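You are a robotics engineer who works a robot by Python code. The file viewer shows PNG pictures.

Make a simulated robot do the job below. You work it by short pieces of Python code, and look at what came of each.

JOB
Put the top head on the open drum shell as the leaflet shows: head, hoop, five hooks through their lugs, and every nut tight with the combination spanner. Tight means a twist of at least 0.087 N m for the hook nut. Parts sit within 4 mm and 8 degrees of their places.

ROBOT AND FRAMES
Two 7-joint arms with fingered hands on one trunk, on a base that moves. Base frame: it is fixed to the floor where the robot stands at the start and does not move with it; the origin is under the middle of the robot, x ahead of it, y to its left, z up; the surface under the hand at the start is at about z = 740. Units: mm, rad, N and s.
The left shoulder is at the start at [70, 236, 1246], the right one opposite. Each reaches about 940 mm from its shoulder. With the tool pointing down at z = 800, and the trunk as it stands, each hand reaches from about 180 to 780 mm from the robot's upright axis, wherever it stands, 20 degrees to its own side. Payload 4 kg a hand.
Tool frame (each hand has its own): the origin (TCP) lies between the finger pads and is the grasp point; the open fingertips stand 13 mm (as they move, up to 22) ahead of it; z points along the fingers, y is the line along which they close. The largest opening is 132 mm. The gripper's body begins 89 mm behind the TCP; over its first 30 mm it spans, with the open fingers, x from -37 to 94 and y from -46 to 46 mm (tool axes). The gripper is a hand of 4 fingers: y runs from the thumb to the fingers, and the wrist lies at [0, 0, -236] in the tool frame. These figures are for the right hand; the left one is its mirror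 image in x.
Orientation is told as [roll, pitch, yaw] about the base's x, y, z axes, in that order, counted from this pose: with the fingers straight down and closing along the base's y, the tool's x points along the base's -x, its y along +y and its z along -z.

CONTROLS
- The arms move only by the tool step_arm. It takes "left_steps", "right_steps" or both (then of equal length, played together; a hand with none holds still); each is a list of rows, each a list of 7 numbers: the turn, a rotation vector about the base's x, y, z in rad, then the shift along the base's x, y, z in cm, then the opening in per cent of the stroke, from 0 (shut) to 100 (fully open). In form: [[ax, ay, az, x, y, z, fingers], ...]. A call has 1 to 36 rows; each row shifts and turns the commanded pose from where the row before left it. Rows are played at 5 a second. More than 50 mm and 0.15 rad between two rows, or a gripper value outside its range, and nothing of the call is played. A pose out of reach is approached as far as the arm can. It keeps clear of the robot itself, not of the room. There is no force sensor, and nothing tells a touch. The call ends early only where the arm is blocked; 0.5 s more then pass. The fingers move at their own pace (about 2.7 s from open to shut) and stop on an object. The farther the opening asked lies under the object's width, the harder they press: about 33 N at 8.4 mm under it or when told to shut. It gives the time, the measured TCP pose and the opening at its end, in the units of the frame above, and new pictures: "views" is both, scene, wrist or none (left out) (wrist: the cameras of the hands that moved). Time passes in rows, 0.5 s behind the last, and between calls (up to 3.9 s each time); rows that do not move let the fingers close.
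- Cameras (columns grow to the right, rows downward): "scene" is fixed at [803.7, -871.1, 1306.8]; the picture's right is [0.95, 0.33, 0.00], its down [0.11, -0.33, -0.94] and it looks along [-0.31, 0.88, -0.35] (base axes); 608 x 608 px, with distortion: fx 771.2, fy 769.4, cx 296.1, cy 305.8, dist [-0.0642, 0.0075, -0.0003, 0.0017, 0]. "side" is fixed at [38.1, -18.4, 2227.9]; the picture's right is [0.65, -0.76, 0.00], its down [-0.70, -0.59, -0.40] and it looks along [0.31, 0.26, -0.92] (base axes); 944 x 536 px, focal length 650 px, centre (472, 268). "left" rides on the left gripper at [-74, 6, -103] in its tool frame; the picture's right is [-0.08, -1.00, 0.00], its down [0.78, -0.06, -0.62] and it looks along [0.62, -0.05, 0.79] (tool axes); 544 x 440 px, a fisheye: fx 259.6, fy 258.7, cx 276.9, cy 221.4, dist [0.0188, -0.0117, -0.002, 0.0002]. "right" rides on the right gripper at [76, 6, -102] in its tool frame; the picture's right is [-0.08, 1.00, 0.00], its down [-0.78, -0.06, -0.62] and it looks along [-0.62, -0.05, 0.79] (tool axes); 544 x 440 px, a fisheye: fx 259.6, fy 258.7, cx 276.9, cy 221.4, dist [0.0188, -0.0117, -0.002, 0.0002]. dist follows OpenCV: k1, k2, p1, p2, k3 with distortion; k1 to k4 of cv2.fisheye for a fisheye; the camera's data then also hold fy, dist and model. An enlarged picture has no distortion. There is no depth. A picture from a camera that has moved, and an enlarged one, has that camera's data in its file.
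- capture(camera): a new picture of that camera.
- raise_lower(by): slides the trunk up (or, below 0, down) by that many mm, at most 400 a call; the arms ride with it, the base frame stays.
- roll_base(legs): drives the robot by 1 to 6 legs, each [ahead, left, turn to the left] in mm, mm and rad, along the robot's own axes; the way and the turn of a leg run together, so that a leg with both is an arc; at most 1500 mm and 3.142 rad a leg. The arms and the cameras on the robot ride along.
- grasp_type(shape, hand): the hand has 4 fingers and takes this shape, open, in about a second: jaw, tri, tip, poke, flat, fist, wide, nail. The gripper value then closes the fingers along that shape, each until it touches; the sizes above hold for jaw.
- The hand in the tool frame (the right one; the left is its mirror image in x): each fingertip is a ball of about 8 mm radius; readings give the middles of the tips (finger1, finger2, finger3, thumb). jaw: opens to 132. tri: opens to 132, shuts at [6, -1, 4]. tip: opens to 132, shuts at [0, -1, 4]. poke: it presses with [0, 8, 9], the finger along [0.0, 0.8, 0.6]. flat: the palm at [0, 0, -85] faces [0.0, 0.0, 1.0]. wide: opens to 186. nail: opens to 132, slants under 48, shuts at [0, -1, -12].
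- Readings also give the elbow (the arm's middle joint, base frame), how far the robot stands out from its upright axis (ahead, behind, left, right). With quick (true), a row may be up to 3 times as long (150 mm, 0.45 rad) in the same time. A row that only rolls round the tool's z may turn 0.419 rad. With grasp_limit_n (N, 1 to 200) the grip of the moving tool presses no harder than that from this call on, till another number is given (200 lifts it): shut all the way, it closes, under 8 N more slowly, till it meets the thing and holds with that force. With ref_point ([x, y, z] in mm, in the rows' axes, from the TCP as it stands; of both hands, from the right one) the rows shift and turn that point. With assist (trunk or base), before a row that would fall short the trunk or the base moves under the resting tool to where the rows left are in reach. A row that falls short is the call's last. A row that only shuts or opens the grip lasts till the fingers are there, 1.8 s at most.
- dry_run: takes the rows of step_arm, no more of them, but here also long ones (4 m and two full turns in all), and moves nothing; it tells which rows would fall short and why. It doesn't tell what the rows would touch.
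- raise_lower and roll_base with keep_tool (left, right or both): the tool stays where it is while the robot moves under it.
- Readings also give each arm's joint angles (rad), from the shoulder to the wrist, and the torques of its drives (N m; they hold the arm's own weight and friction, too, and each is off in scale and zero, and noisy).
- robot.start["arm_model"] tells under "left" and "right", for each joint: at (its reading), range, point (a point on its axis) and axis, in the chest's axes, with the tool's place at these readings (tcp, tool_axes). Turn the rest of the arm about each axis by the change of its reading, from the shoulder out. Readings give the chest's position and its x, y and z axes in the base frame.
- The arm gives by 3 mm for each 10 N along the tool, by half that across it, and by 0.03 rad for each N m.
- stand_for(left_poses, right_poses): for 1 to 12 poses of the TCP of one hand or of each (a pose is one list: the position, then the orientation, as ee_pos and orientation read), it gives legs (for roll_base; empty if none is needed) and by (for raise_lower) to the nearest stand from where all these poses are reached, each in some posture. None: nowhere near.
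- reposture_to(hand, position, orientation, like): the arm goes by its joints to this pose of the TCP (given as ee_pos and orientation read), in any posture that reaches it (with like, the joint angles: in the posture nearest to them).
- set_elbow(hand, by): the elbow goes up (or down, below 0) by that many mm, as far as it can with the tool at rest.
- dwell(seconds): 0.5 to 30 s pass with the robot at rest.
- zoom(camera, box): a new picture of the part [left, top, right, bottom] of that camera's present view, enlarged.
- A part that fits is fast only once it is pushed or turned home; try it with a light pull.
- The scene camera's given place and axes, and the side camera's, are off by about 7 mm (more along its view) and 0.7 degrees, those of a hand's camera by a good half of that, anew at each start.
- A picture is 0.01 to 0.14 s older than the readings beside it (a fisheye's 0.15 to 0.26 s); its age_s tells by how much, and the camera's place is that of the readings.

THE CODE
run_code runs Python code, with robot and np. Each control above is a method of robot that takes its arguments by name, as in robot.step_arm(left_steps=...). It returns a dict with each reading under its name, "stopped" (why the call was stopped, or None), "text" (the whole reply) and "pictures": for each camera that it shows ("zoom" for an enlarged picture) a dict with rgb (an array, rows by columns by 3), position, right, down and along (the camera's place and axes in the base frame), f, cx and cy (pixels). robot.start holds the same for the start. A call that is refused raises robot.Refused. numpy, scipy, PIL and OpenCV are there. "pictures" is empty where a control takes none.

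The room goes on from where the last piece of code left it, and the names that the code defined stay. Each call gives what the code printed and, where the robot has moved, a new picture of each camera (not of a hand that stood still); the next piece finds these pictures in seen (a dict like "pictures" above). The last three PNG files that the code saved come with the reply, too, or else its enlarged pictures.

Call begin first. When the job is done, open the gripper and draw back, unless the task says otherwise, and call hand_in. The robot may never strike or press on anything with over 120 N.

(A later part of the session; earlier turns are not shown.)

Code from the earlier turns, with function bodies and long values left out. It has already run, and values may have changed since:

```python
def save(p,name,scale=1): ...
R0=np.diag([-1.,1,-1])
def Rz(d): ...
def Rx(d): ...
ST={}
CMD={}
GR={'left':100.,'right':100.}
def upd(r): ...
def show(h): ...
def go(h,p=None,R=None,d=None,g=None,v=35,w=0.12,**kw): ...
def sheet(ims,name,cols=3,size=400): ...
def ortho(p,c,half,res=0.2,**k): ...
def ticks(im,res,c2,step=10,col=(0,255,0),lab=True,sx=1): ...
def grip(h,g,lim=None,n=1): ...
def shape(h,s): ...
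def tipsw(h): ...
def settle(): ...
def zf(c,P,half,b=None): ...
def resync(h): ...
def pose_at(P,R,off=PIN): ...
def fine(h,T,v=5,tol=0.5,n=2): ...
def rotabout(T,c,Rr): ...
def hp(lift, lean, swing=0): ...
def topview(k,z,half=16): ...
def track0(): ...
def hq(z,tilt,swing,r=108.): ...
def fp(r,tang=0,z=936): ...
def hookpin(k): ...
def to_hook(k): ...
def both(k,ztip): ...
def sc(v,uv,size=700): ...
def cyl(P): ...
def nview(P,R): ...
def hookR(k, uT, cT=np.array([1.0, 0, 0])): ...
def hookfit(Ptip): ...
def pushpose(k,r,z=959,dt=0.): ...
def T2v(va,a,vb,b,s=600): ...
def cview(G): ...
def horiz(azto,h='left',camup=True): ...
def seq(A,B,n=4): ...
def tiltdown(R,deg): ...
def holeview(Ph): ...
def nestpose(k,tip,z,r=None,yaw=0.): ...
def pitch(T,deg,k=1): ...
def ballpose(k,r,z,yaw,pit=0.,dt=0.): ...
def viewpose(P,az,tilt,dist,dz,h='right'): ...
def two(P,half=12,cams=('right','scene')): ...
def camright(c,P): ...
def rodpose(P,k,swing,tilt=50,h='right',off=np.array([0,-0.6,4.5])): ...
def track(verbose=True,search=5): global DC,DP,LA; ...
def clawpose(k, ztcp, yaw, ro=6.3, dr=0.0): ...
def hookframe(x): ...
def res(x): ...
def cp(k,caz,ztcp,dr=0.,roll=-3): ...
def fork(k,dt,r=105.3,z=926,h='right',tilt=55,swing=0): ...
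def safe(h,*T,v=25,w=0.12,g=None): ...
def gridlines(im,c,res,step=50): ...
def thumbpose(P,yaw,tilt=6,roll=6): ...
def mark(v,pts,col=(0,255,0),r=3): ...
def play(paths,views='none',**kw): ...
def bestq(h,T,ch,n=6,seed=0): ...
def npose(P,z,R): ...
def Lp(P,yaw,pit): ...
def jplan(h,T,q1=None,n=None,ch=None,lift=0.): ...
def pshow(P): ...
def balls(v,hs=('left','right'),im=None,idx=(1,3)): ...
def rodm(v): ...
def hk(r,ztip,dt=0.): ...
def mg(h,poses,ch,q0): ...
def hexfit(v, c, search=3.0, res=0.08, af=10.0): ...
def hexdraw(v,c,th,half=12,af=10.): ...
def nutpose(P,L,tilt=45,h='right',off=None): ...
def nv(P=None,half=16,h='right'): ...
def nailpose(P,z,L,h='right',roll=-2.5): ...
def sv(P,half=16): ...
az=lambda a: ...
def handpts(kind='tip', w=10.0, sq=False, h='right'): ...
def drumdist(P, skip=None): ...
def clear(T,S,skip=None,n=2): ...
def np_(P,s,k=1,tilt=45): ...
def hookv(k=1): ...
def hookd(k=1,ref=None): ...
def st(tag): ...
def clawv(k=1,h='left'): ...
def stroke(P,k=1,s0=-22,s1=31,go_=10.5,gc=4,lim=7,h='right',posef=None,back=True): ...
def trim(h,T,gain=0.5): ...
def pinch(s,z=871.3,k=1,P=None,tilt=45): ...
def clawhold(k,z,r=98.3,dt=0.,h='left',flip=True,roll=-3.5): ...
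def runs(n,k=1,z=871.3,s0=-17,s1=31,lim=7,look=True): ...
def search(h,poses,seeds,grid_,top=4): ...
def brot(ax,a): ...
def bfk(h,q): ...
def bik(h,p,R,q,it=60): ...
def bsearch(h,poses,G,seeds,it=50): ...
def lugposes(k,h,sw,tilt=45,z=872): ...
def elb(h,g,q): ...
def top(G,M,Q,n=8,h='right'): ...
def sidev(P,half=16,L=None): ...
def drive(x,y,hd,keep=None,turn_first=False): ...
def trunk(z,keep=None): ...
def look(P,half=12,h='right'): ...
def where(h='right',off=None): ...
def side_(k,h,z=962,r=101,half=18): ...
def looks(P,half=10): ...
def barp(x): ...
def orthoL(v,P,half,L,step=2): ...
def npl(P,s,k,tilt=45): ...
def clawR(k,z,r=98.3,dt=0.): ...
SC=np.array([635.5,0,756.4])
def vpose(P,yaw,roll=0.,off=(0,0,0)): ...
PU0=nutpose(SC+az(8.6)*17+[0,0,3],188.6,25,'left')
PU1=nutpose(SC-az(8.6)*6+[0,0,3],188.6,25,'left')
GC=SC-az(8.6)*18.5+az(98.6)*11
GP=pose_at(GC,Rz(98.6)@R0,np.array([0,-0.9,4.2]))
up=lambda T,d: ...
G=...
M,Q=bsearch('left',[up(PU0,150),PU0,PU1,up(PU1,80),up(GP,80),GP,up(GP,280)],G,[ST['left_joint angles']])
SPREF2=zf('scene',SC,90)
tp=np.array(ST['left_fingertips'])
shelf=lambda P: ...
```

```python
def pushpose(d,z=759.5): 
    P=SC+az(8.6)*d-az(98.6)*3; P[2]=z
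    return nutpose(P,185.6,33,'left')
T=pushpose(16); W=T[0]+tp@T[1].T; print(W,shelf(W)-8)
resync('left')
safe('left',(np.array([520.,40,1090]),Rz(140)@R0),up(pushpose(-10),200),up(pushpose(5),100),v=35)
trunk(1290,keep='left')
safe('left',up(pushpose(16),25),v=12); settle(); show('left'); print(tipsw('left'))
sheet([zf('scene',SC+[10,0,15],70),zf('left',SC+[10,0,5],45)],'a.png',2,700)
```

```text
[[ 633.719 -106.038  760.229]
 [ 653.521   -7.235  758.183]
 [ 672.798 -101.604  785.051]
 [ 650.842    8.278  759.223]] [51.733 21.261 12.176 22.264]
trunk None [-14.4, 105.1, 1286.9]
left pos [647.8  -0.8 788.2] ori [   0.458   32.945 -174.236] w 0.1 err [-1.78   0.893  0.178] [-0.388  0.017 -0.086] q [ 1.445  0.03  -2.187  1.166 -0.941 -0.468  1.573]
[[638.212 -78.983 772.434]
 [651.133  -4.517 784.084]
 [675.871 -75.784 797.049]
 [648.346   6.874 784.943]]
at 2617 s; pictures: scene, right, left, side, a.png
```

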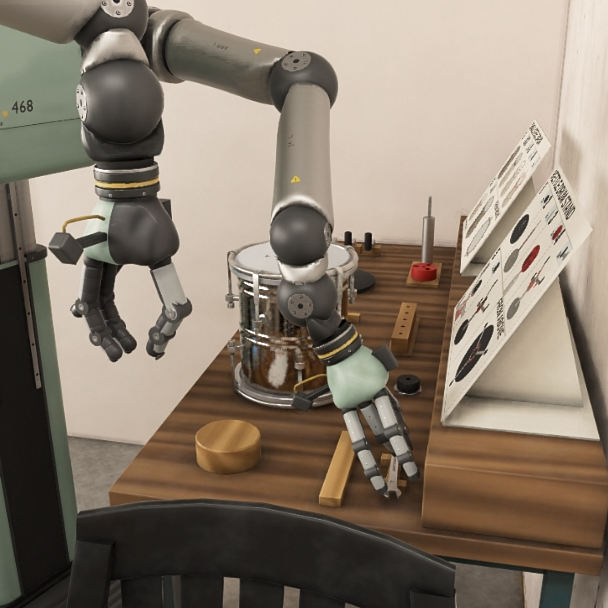

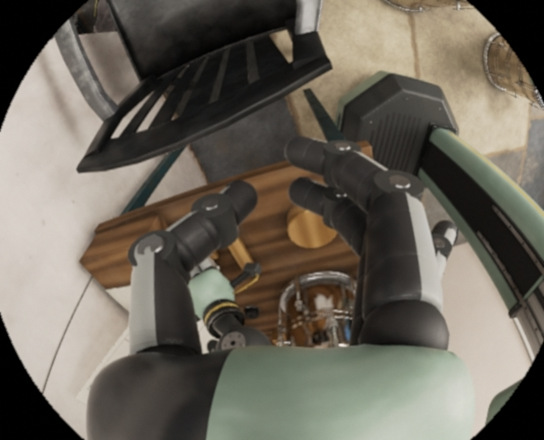

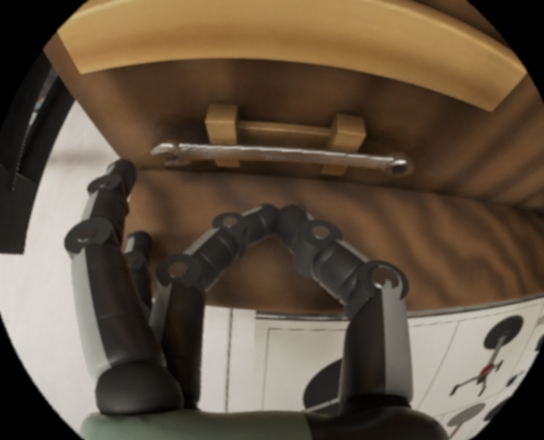

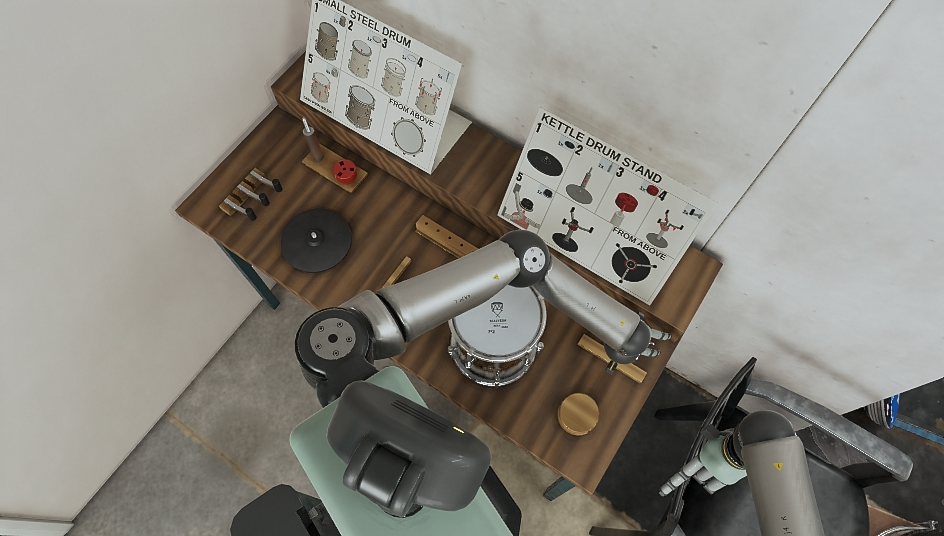

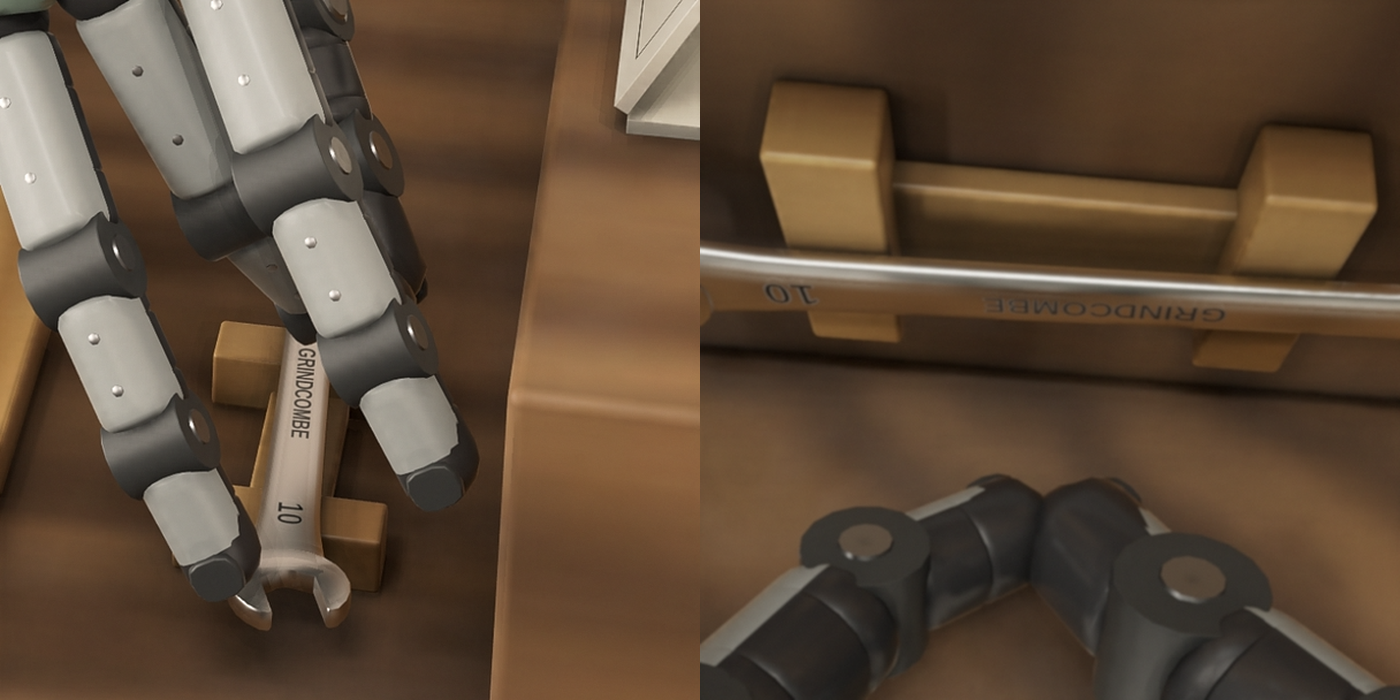

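```python
print(ST['left_fingertips'],GR)
upd(robot.dwell(seconds=1.0)); print(ST['left_fingertips'])
grip('left',3,10,3); settle(); print(ST['left_fingertips'],ST['left_grip_width'])
upd(robot.dwell(seconds=2.0)); print(ST['left_fingertips'])
```

```text
[[-22.9, 77.0, 4.1], [0.5, 4.2, 4.8], [22.2, 77.6, 4.0], [-0.4, -7.4, 3.1]] {'left': 0.0, 'right': 12.0}
[[-22.9, 77.0, 4.1], [0.5, 4.2, 4.8], [22.2, 77.6, 4.0], [-0.4, -7.4, 3.1]]
[[-23.7, 102.0, -12.4], [0.1, 10.3, 5.9], [23.3, 100.9, -10.7], [0.0, -11.4, 2.9]] 4.2
[[-23.7, 102.0, -12.4], [0.1, 10.3, 5.9], [23.3, 100.9, -10.7], [0.0, -11.4, 2.9]]
at 2621 s; pictures: scene, left, side
```

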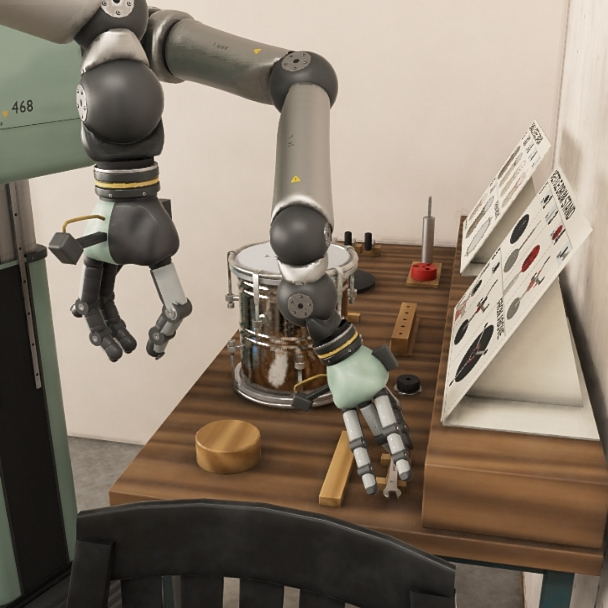

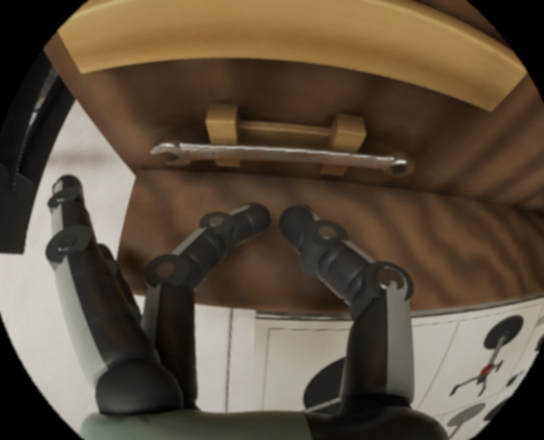

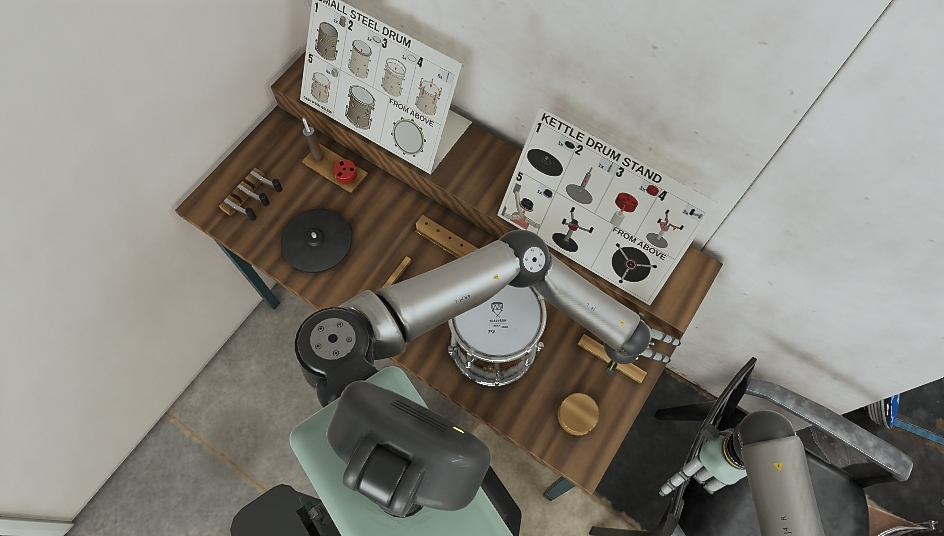

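```python
v=zf('left',SC+[0,0,0],50)
im=ortho(v,[SC[0],SC[1],754.7],45,0.1,ex=az(98.6),ey=az(8.6))
im=gridlines(im,0.1,5) if False else ticks(im,0.1,0,5,lab=False)
T=pushpose(17.5); print(fine('left',up(T,12),v=4)); print(tipsw('left'))
sheet([im,zf('left',SC+[10,0,5],40)],'a.png',2,700)
```

```text
[ 0.942 -0.751 -1.121]
[[ 635.938 -106.416  771.814]
 [ 656.326  -12.146  769.032]
 [ 676.02  -101.109  795.863]
 [ 652.405    9.274  771.426]]
at 2626 s; pictures: scene, left, side, a.png
```

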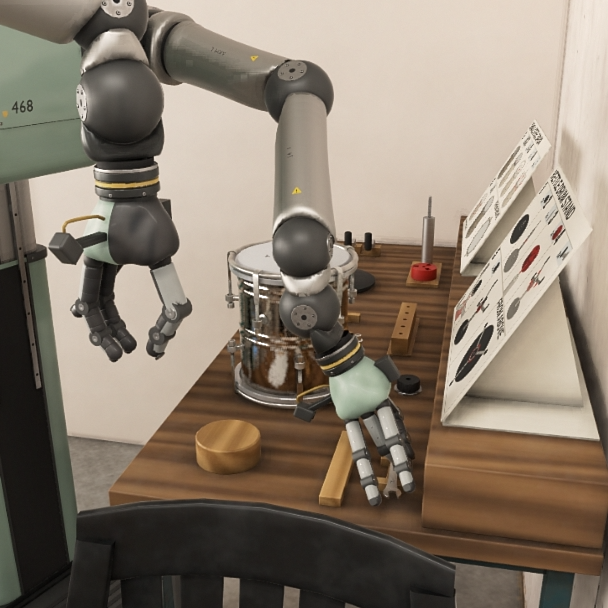

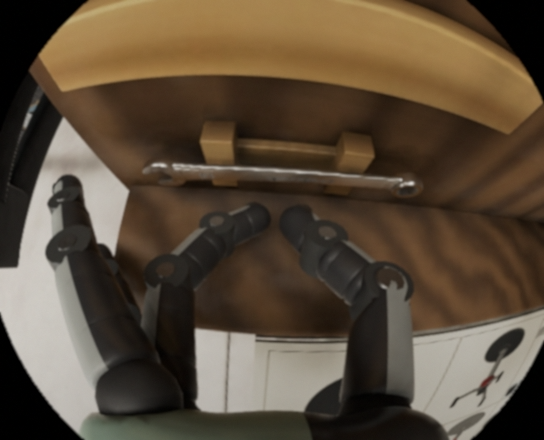

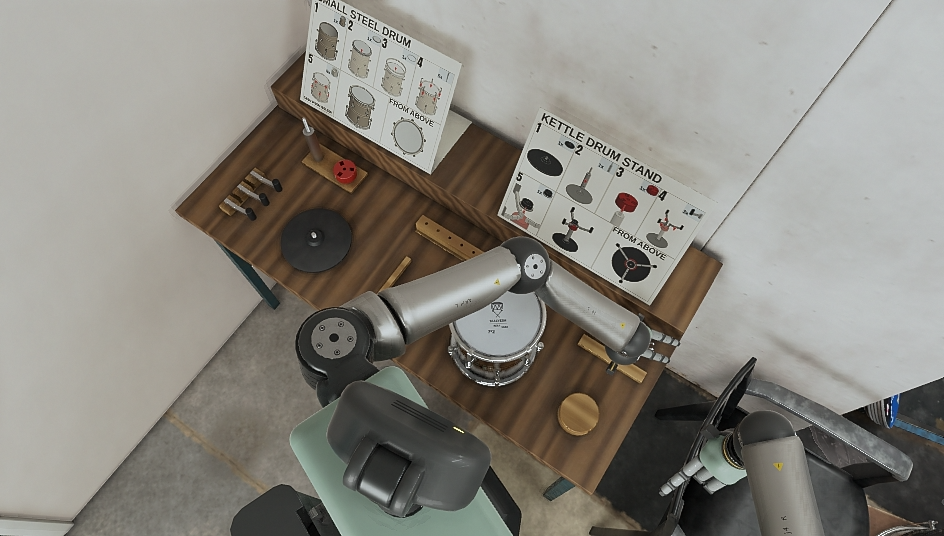

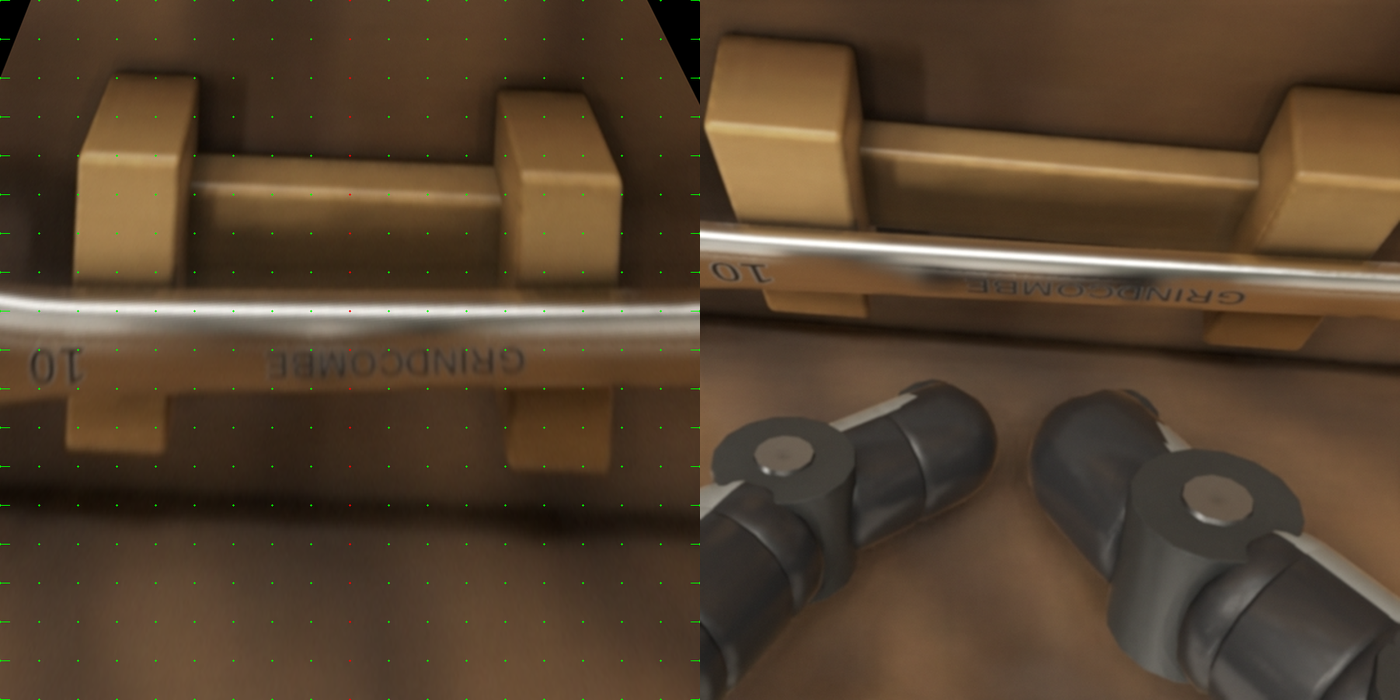

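```python
cam=np.array(v['position']); print(cam)
def o2w(u,w,z=754.7): return np.array([SC[0],SC[1],z])+az(98.6)*(u-350)/7.778+az(8.6)*(w-350)/7.778
def atz(P,z): return cam+(P-cam)*(z-cam[2])/(P[2]-cam[2])
loc=lambda P:np.array([(P-SC)@az(8.6),(P-SC)@az(98.6),P[2]])
for nm,foot,topn,far in [('L',(160,72),(130,154),(115,452)),('R',(542,92),(572,176),(560,470))]:
    F=atz(o2w(*foot),740.3); Tn=o2w(*topn); s=((F-cam)@az(6.3))/((Tn-cam)@az(6.3)); Tt=cam+(Tn-cam)*s
    print(nm,loc(F),loc(Tt),loc(atz(o2w(*far),Tt[2])))
for z in (756,757,758): print(z,loc(atz(o2w(350,312),z)),loc(atz(o2w(350,390),z)))
```

```text
[528.645 -17.969 827.229]
L [-21.328 -28.923 740.3  ] [-21.352 -29.511 751.343] [ 18.735 -31.529 751.343]
R [-18.246  29.941 740.3  ] [-18.244  29.998 751.218] [ 21.37   28.381 751.218]
756 [ -6.74   -0.032 756.   ] [  3.109  -0.032 756.   ]
757 [ -8.166  -0.057 757.   ] [  1.544  -0.057 757.   ]
758 [ -9.593  -0.081 758.   ] [ -0.021  -0.081 758.   ]
at 2626 s; pictures: none, as the robot has not moved
```

```python
Pf=SC+az(98.6)*(-35.5); Pf[2]=748
im1=ticks(ortho(SPREF2,Pf,30,0.075,ex=az(6.3),ey=(0,0,-1)),0.075,748,2)
Pg=SC+az(8.6)*(-21.3)+az(98.6)*(-29); Pg[2]=748
v2=zf('left',Pg,25)
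im2=ticks(ortho(v2,Pg,15,0.0375,ex=az(96.3),ey=(0,0,-1)),0.0375,748,2)
sheet([im1,im2[:,::-1]],'a.png',2,800)
```

```text
at 2626 s; pictures: a.png
```

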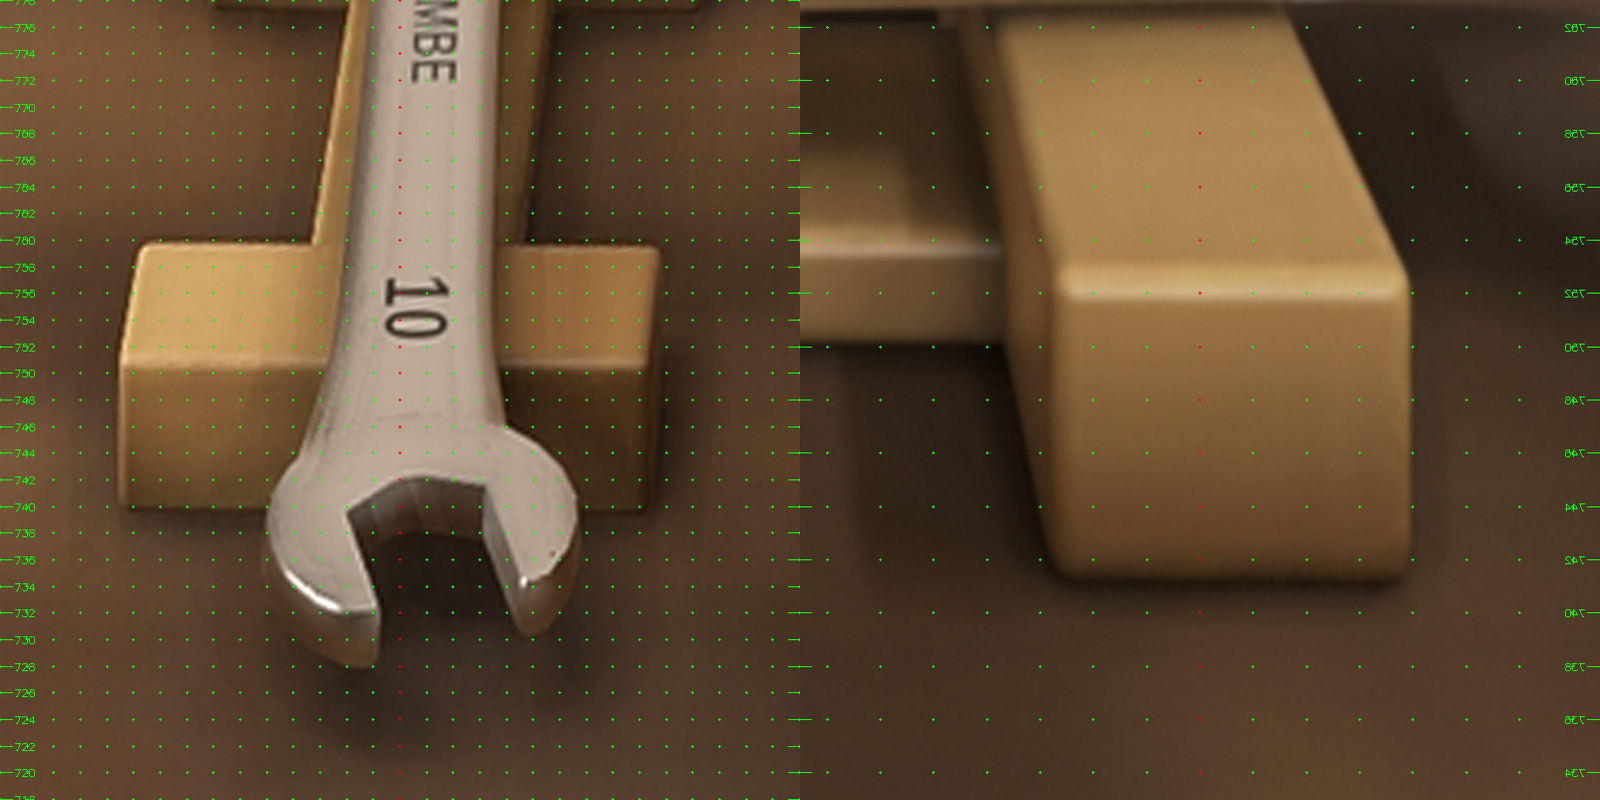

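```python
SC=np.array([635.5,0,753.0])
def pushpose(d,z=756.7): 
    P=SC+az(8.6)*d; P[2]=z
    return nutpose(P,185.6,33,'left')
go('left',*up(pushpose(16.5),8),v=3); print(fine('left',pushpose(16.5),v=2.5)); print([loc(p) for p in tipsw('left')[[1,3]]])
ims=[zf('left',SC+[0,0,0],45)]
go('left',*pushpose(2.5),v=1.5); settle(); print([loc(p) for p in tipsw('left')[[1,3]]])
v=zf('left',SC+[-8,0,0],50); ims.append(v)
ims.append(ticks(ortho(v,[SC[0],SC[1],751.3],45,0.1,ex=az(98.6),ey=az(8.6)),0.1,0,5,lab=False))
ims.append(zf('scene',SC,70))
sheet(ims,'a.png',2,600)
```

```text
[-1.036  0.02   0.013]
[array([ 15.898, -11.068, 755.35 ]), array([ 15.363,  10.693, 757.821])]
[array([  2.409, -11.657, 756.25 ]), array([  1.873,  10.103, 758.721])]
at 2633 s; pictures: scene, left, side, a.png
```

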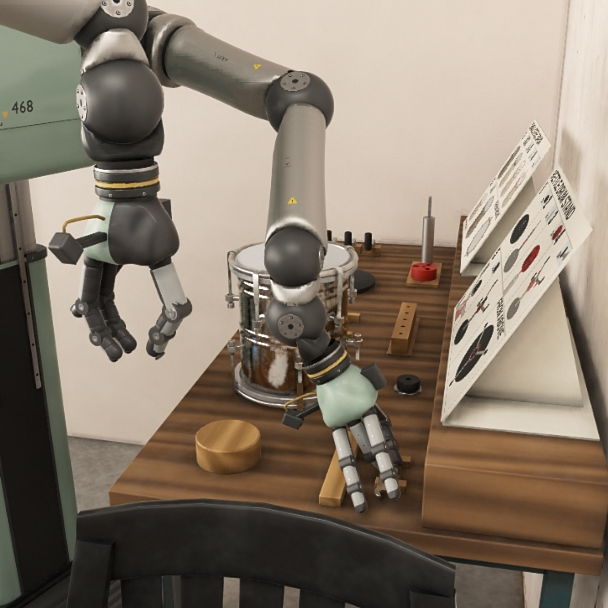

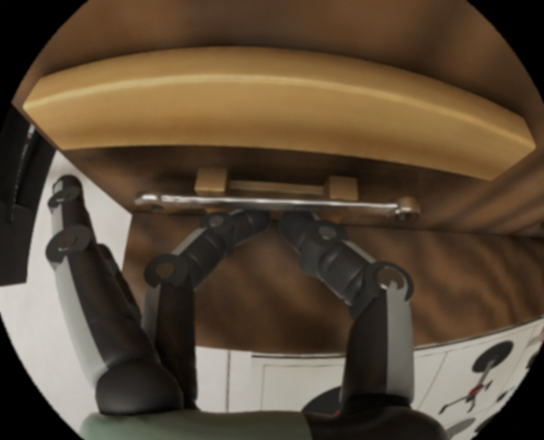

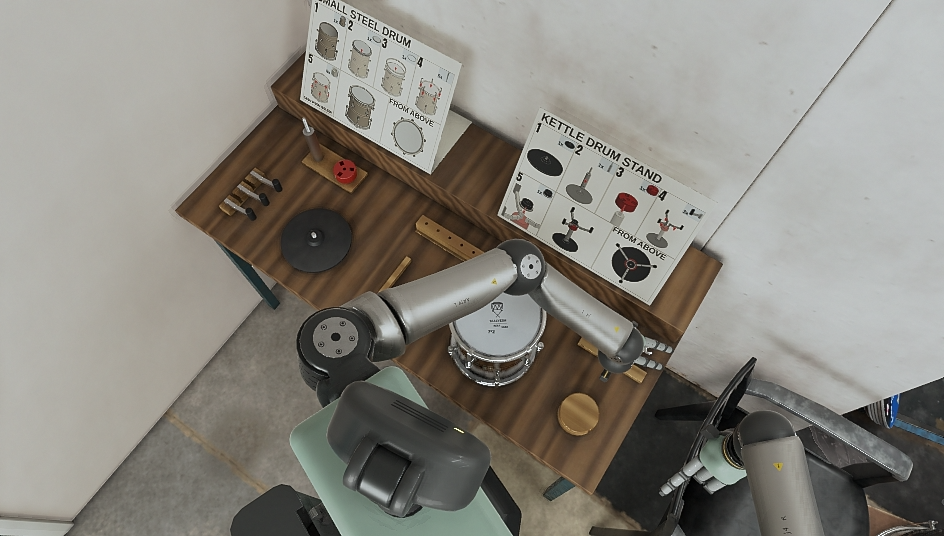

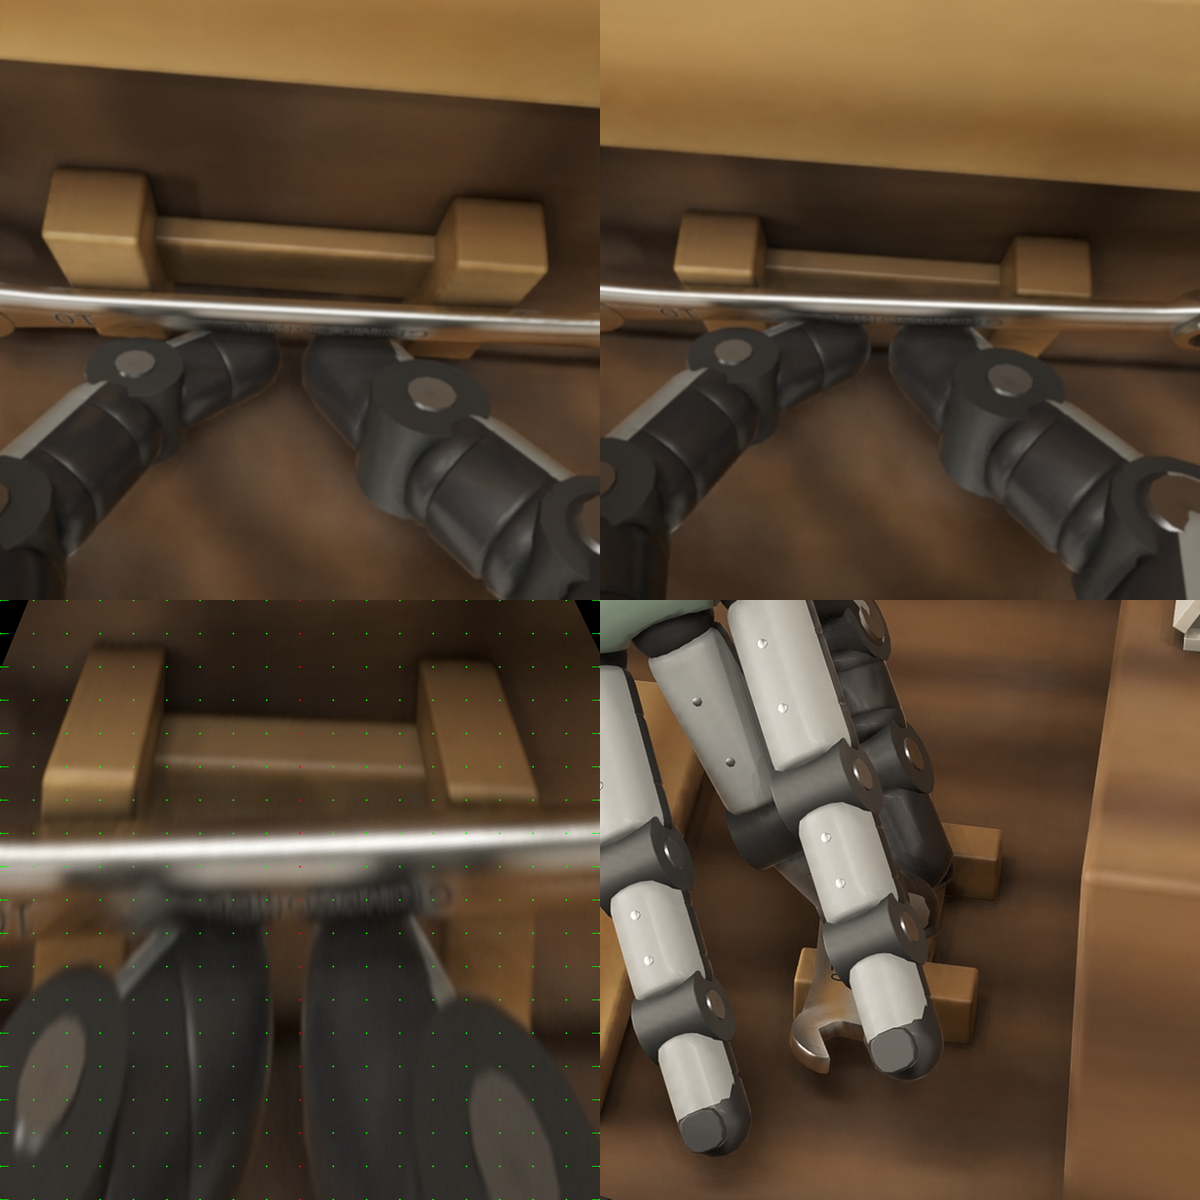

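```python
c=tipsw('left')[3]
T=rotabout(CMD['left'],c,Rz(-5)); go('left',*T,v=1,w=0.02); go('left',d=-az(6.3)*3,v=1); settle()
print([loc(p) for p in tipsw('left')[[1,3]]])
v=zf('left',SC+[-8,0,0],50); ims=[v]
ims.append(ticks(ortho(v,[SC[0]-15,SC[1]-1.5,751.3],40,0.1,ex=az(96.3),ey=az(6.3)),0.1,0,5,lab=False))
ims.append(zf('scene',SC,70))
sheet(ims,'a.png',3,600)
```

```text
[array([ -2.675, -10.988, 755.863]), array([ -1.43 ,  10.725, 758.485])]
at 2636 s; pictures: scene, left, side, a.png
```

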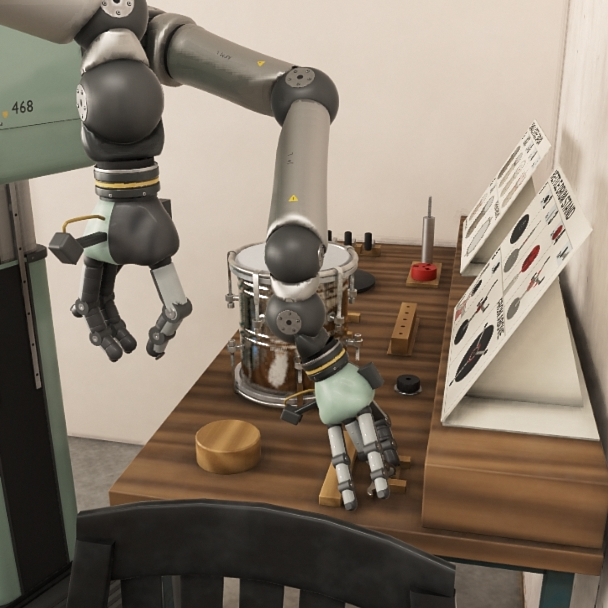

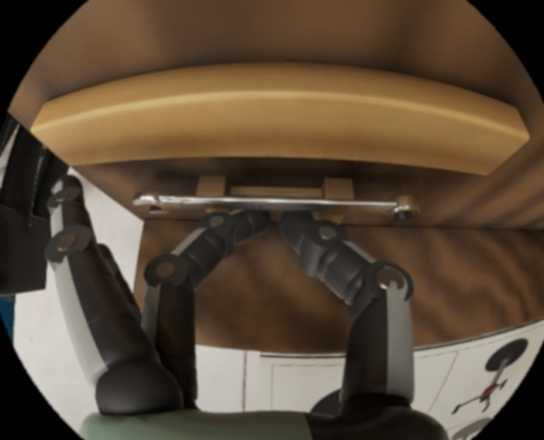

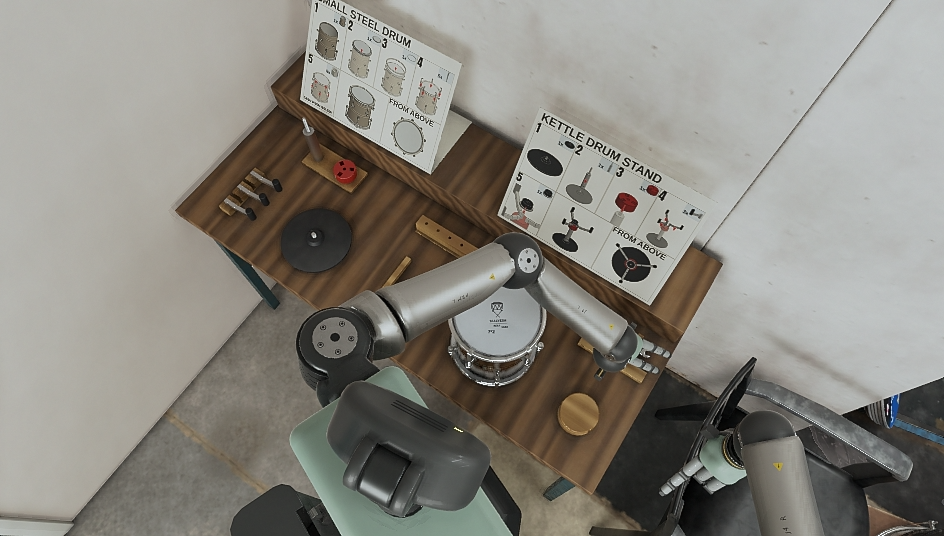

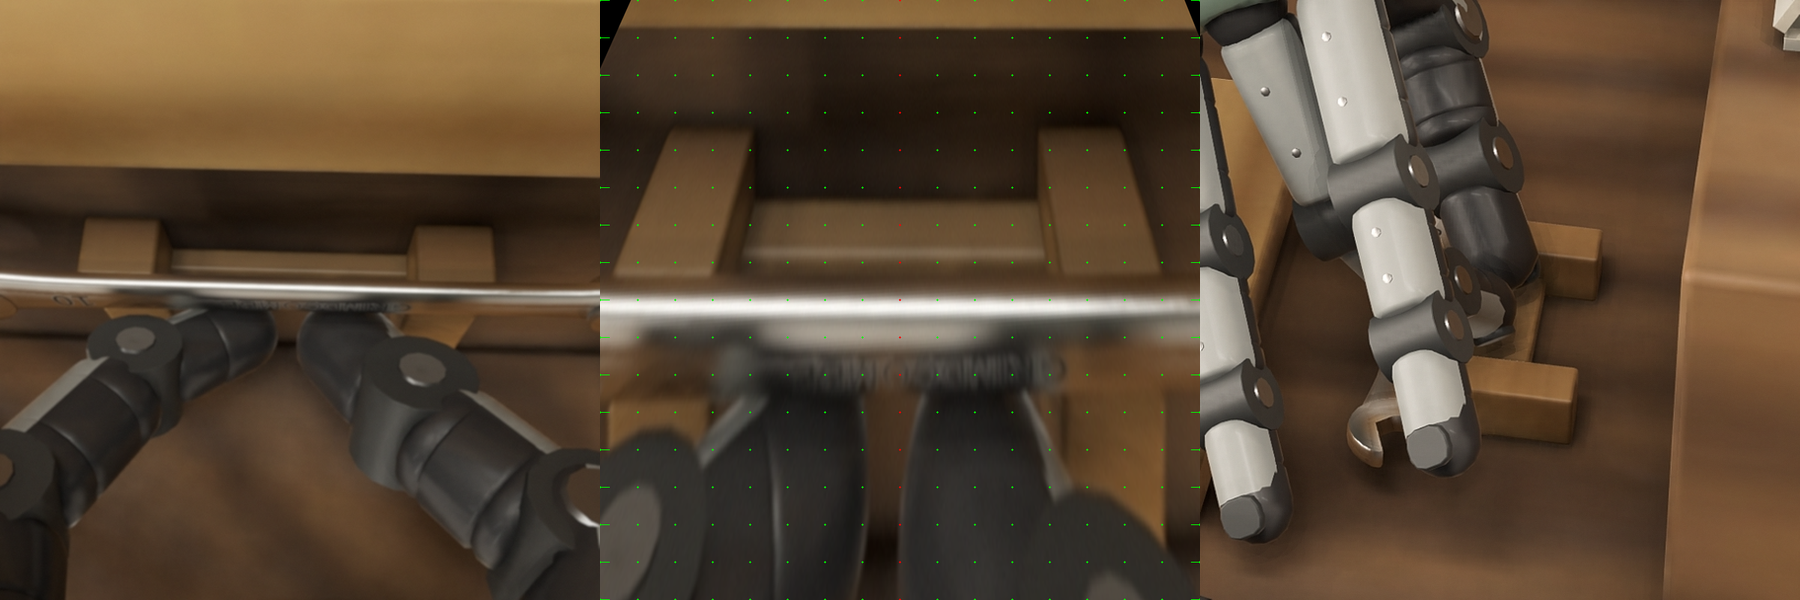

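```python
go('left',d=az(6.3)*4,v=2); go('left',d=[0,0,30],v=8)
safe('left',(np.array([590.,0,900]),CMD['left'][1]),(np.array([590.,10,920]),Rz(96.3)@R0),v=30)
shape('left','jaw'); grip('left',14,15,2); settle(); print(ST['left_fingertips'])
C0=SC-az(6.3)*15
vl=zf('left',C0,85); vs=zf('scene',C0,85)
kw=dict(ex=az(96.3),ey=az(6.3))
sheet([ticks(ortho(vl,[*C0[:2],754.5],(80,40),0.1,**kw),0.1,0,5,lab=False)],'a.png',1,1600) if False else None
A=ticks(ortho(vl,[*C0[:2],754.5],(80,30),0.1,**kw),0.1,0,5,lab=False); B=ticks(ortho(vs,[*C0[:2],754.5],(80,30),0.1,**kw),0.1,0,5,lab=False)
save(np.vstack([A,B]),'a.png')
```

```text
[[-22.8, 17.0, 4.4], [0.5, 16.8, 4.4], [23.1, 17.4, 4.1], [0.8, -17.7, 3.5]]
at 2647 s; pictures: scene, left, side, a.png
```

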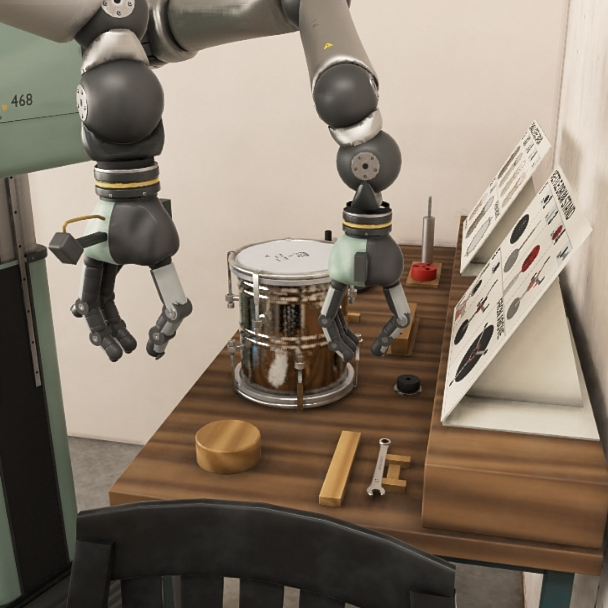

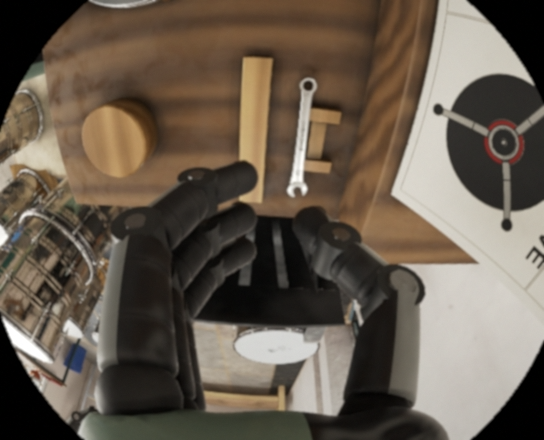

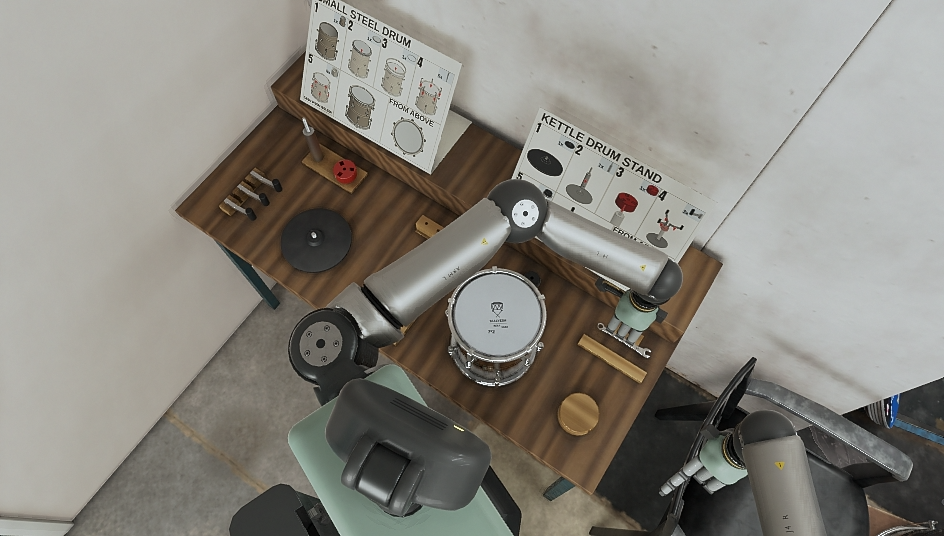

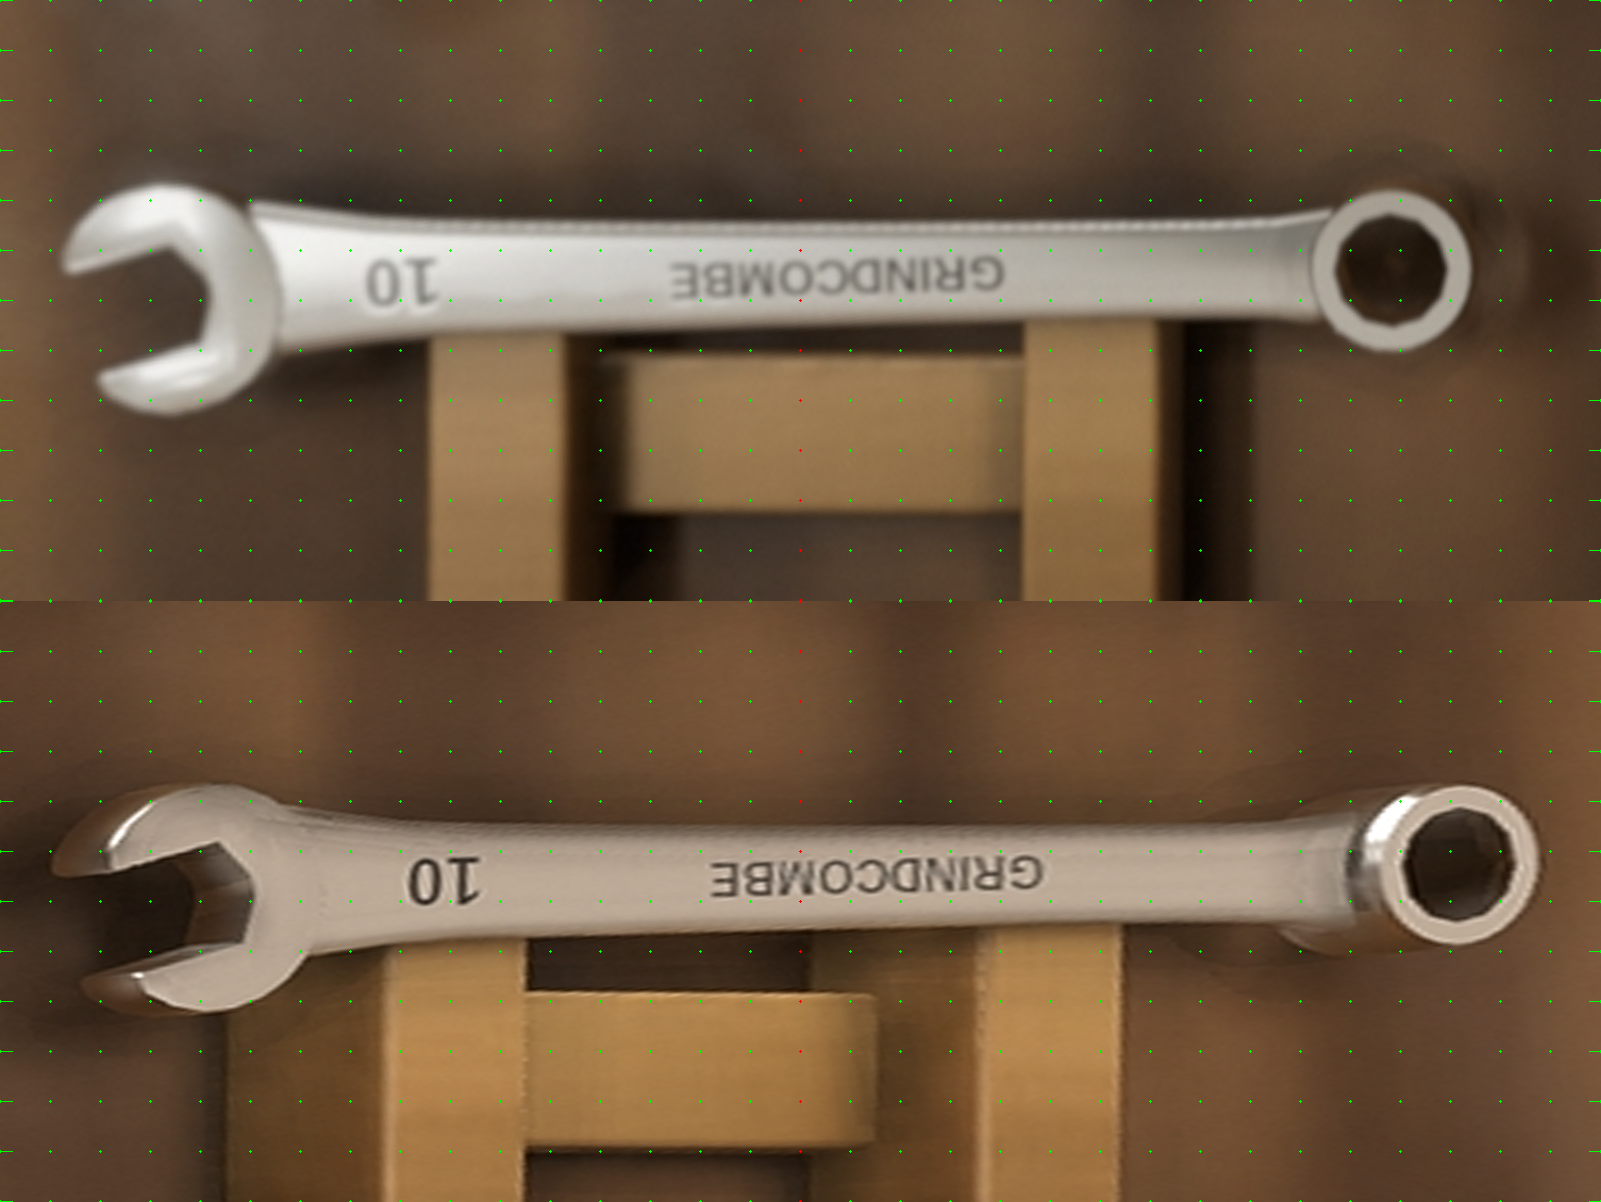

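```python
GC=C0+az(96.3)*11+az(6.3)*(-2.7); GC[2]=753.6
JO=np.array([0,-0.6,3.9])
def sp_pose(P,H=96.8,roll=-2.0): return pose_at(P,Rz(H)@R0@Rx(roll),JO)
T=sp_pose(GC); W=T[0]+np.array(ST['left_fingertips'])@T[1].T; print(W)
safe('left',up(sp_pose(GC-az(6.3)*8),110),up(T,50),v=15); print(fine('left',up(T,14),v=5))
ims=[zf('scene',GC+[10,0,40],75),zf('left',GC,40)]
v=zf('left',GC,45); ims.append(ticks(ortho(v,[*GC[:2],755.6],30,0.1,**kw),0.1,0,2,lab=False))
print(tipsw('left')-GC)
sheet(ims,'a.png',3,600)
```

```text
[[596.517  29.546 753.715]
 [599.475   6.434 753.708]
 [601.566 -16.077 754.028]
 [633.778  10.222 753.403]]
[-0.085 -0.088 -0.262]
[[-20.251  20.477  13.819]
 [-17.304  -2.636  13.813]
 [-15.225 -25.148  14.132]
 [ 17.001   1.136  13.574]]
at 2654 s; pictures: scene, left, side, a.png
```

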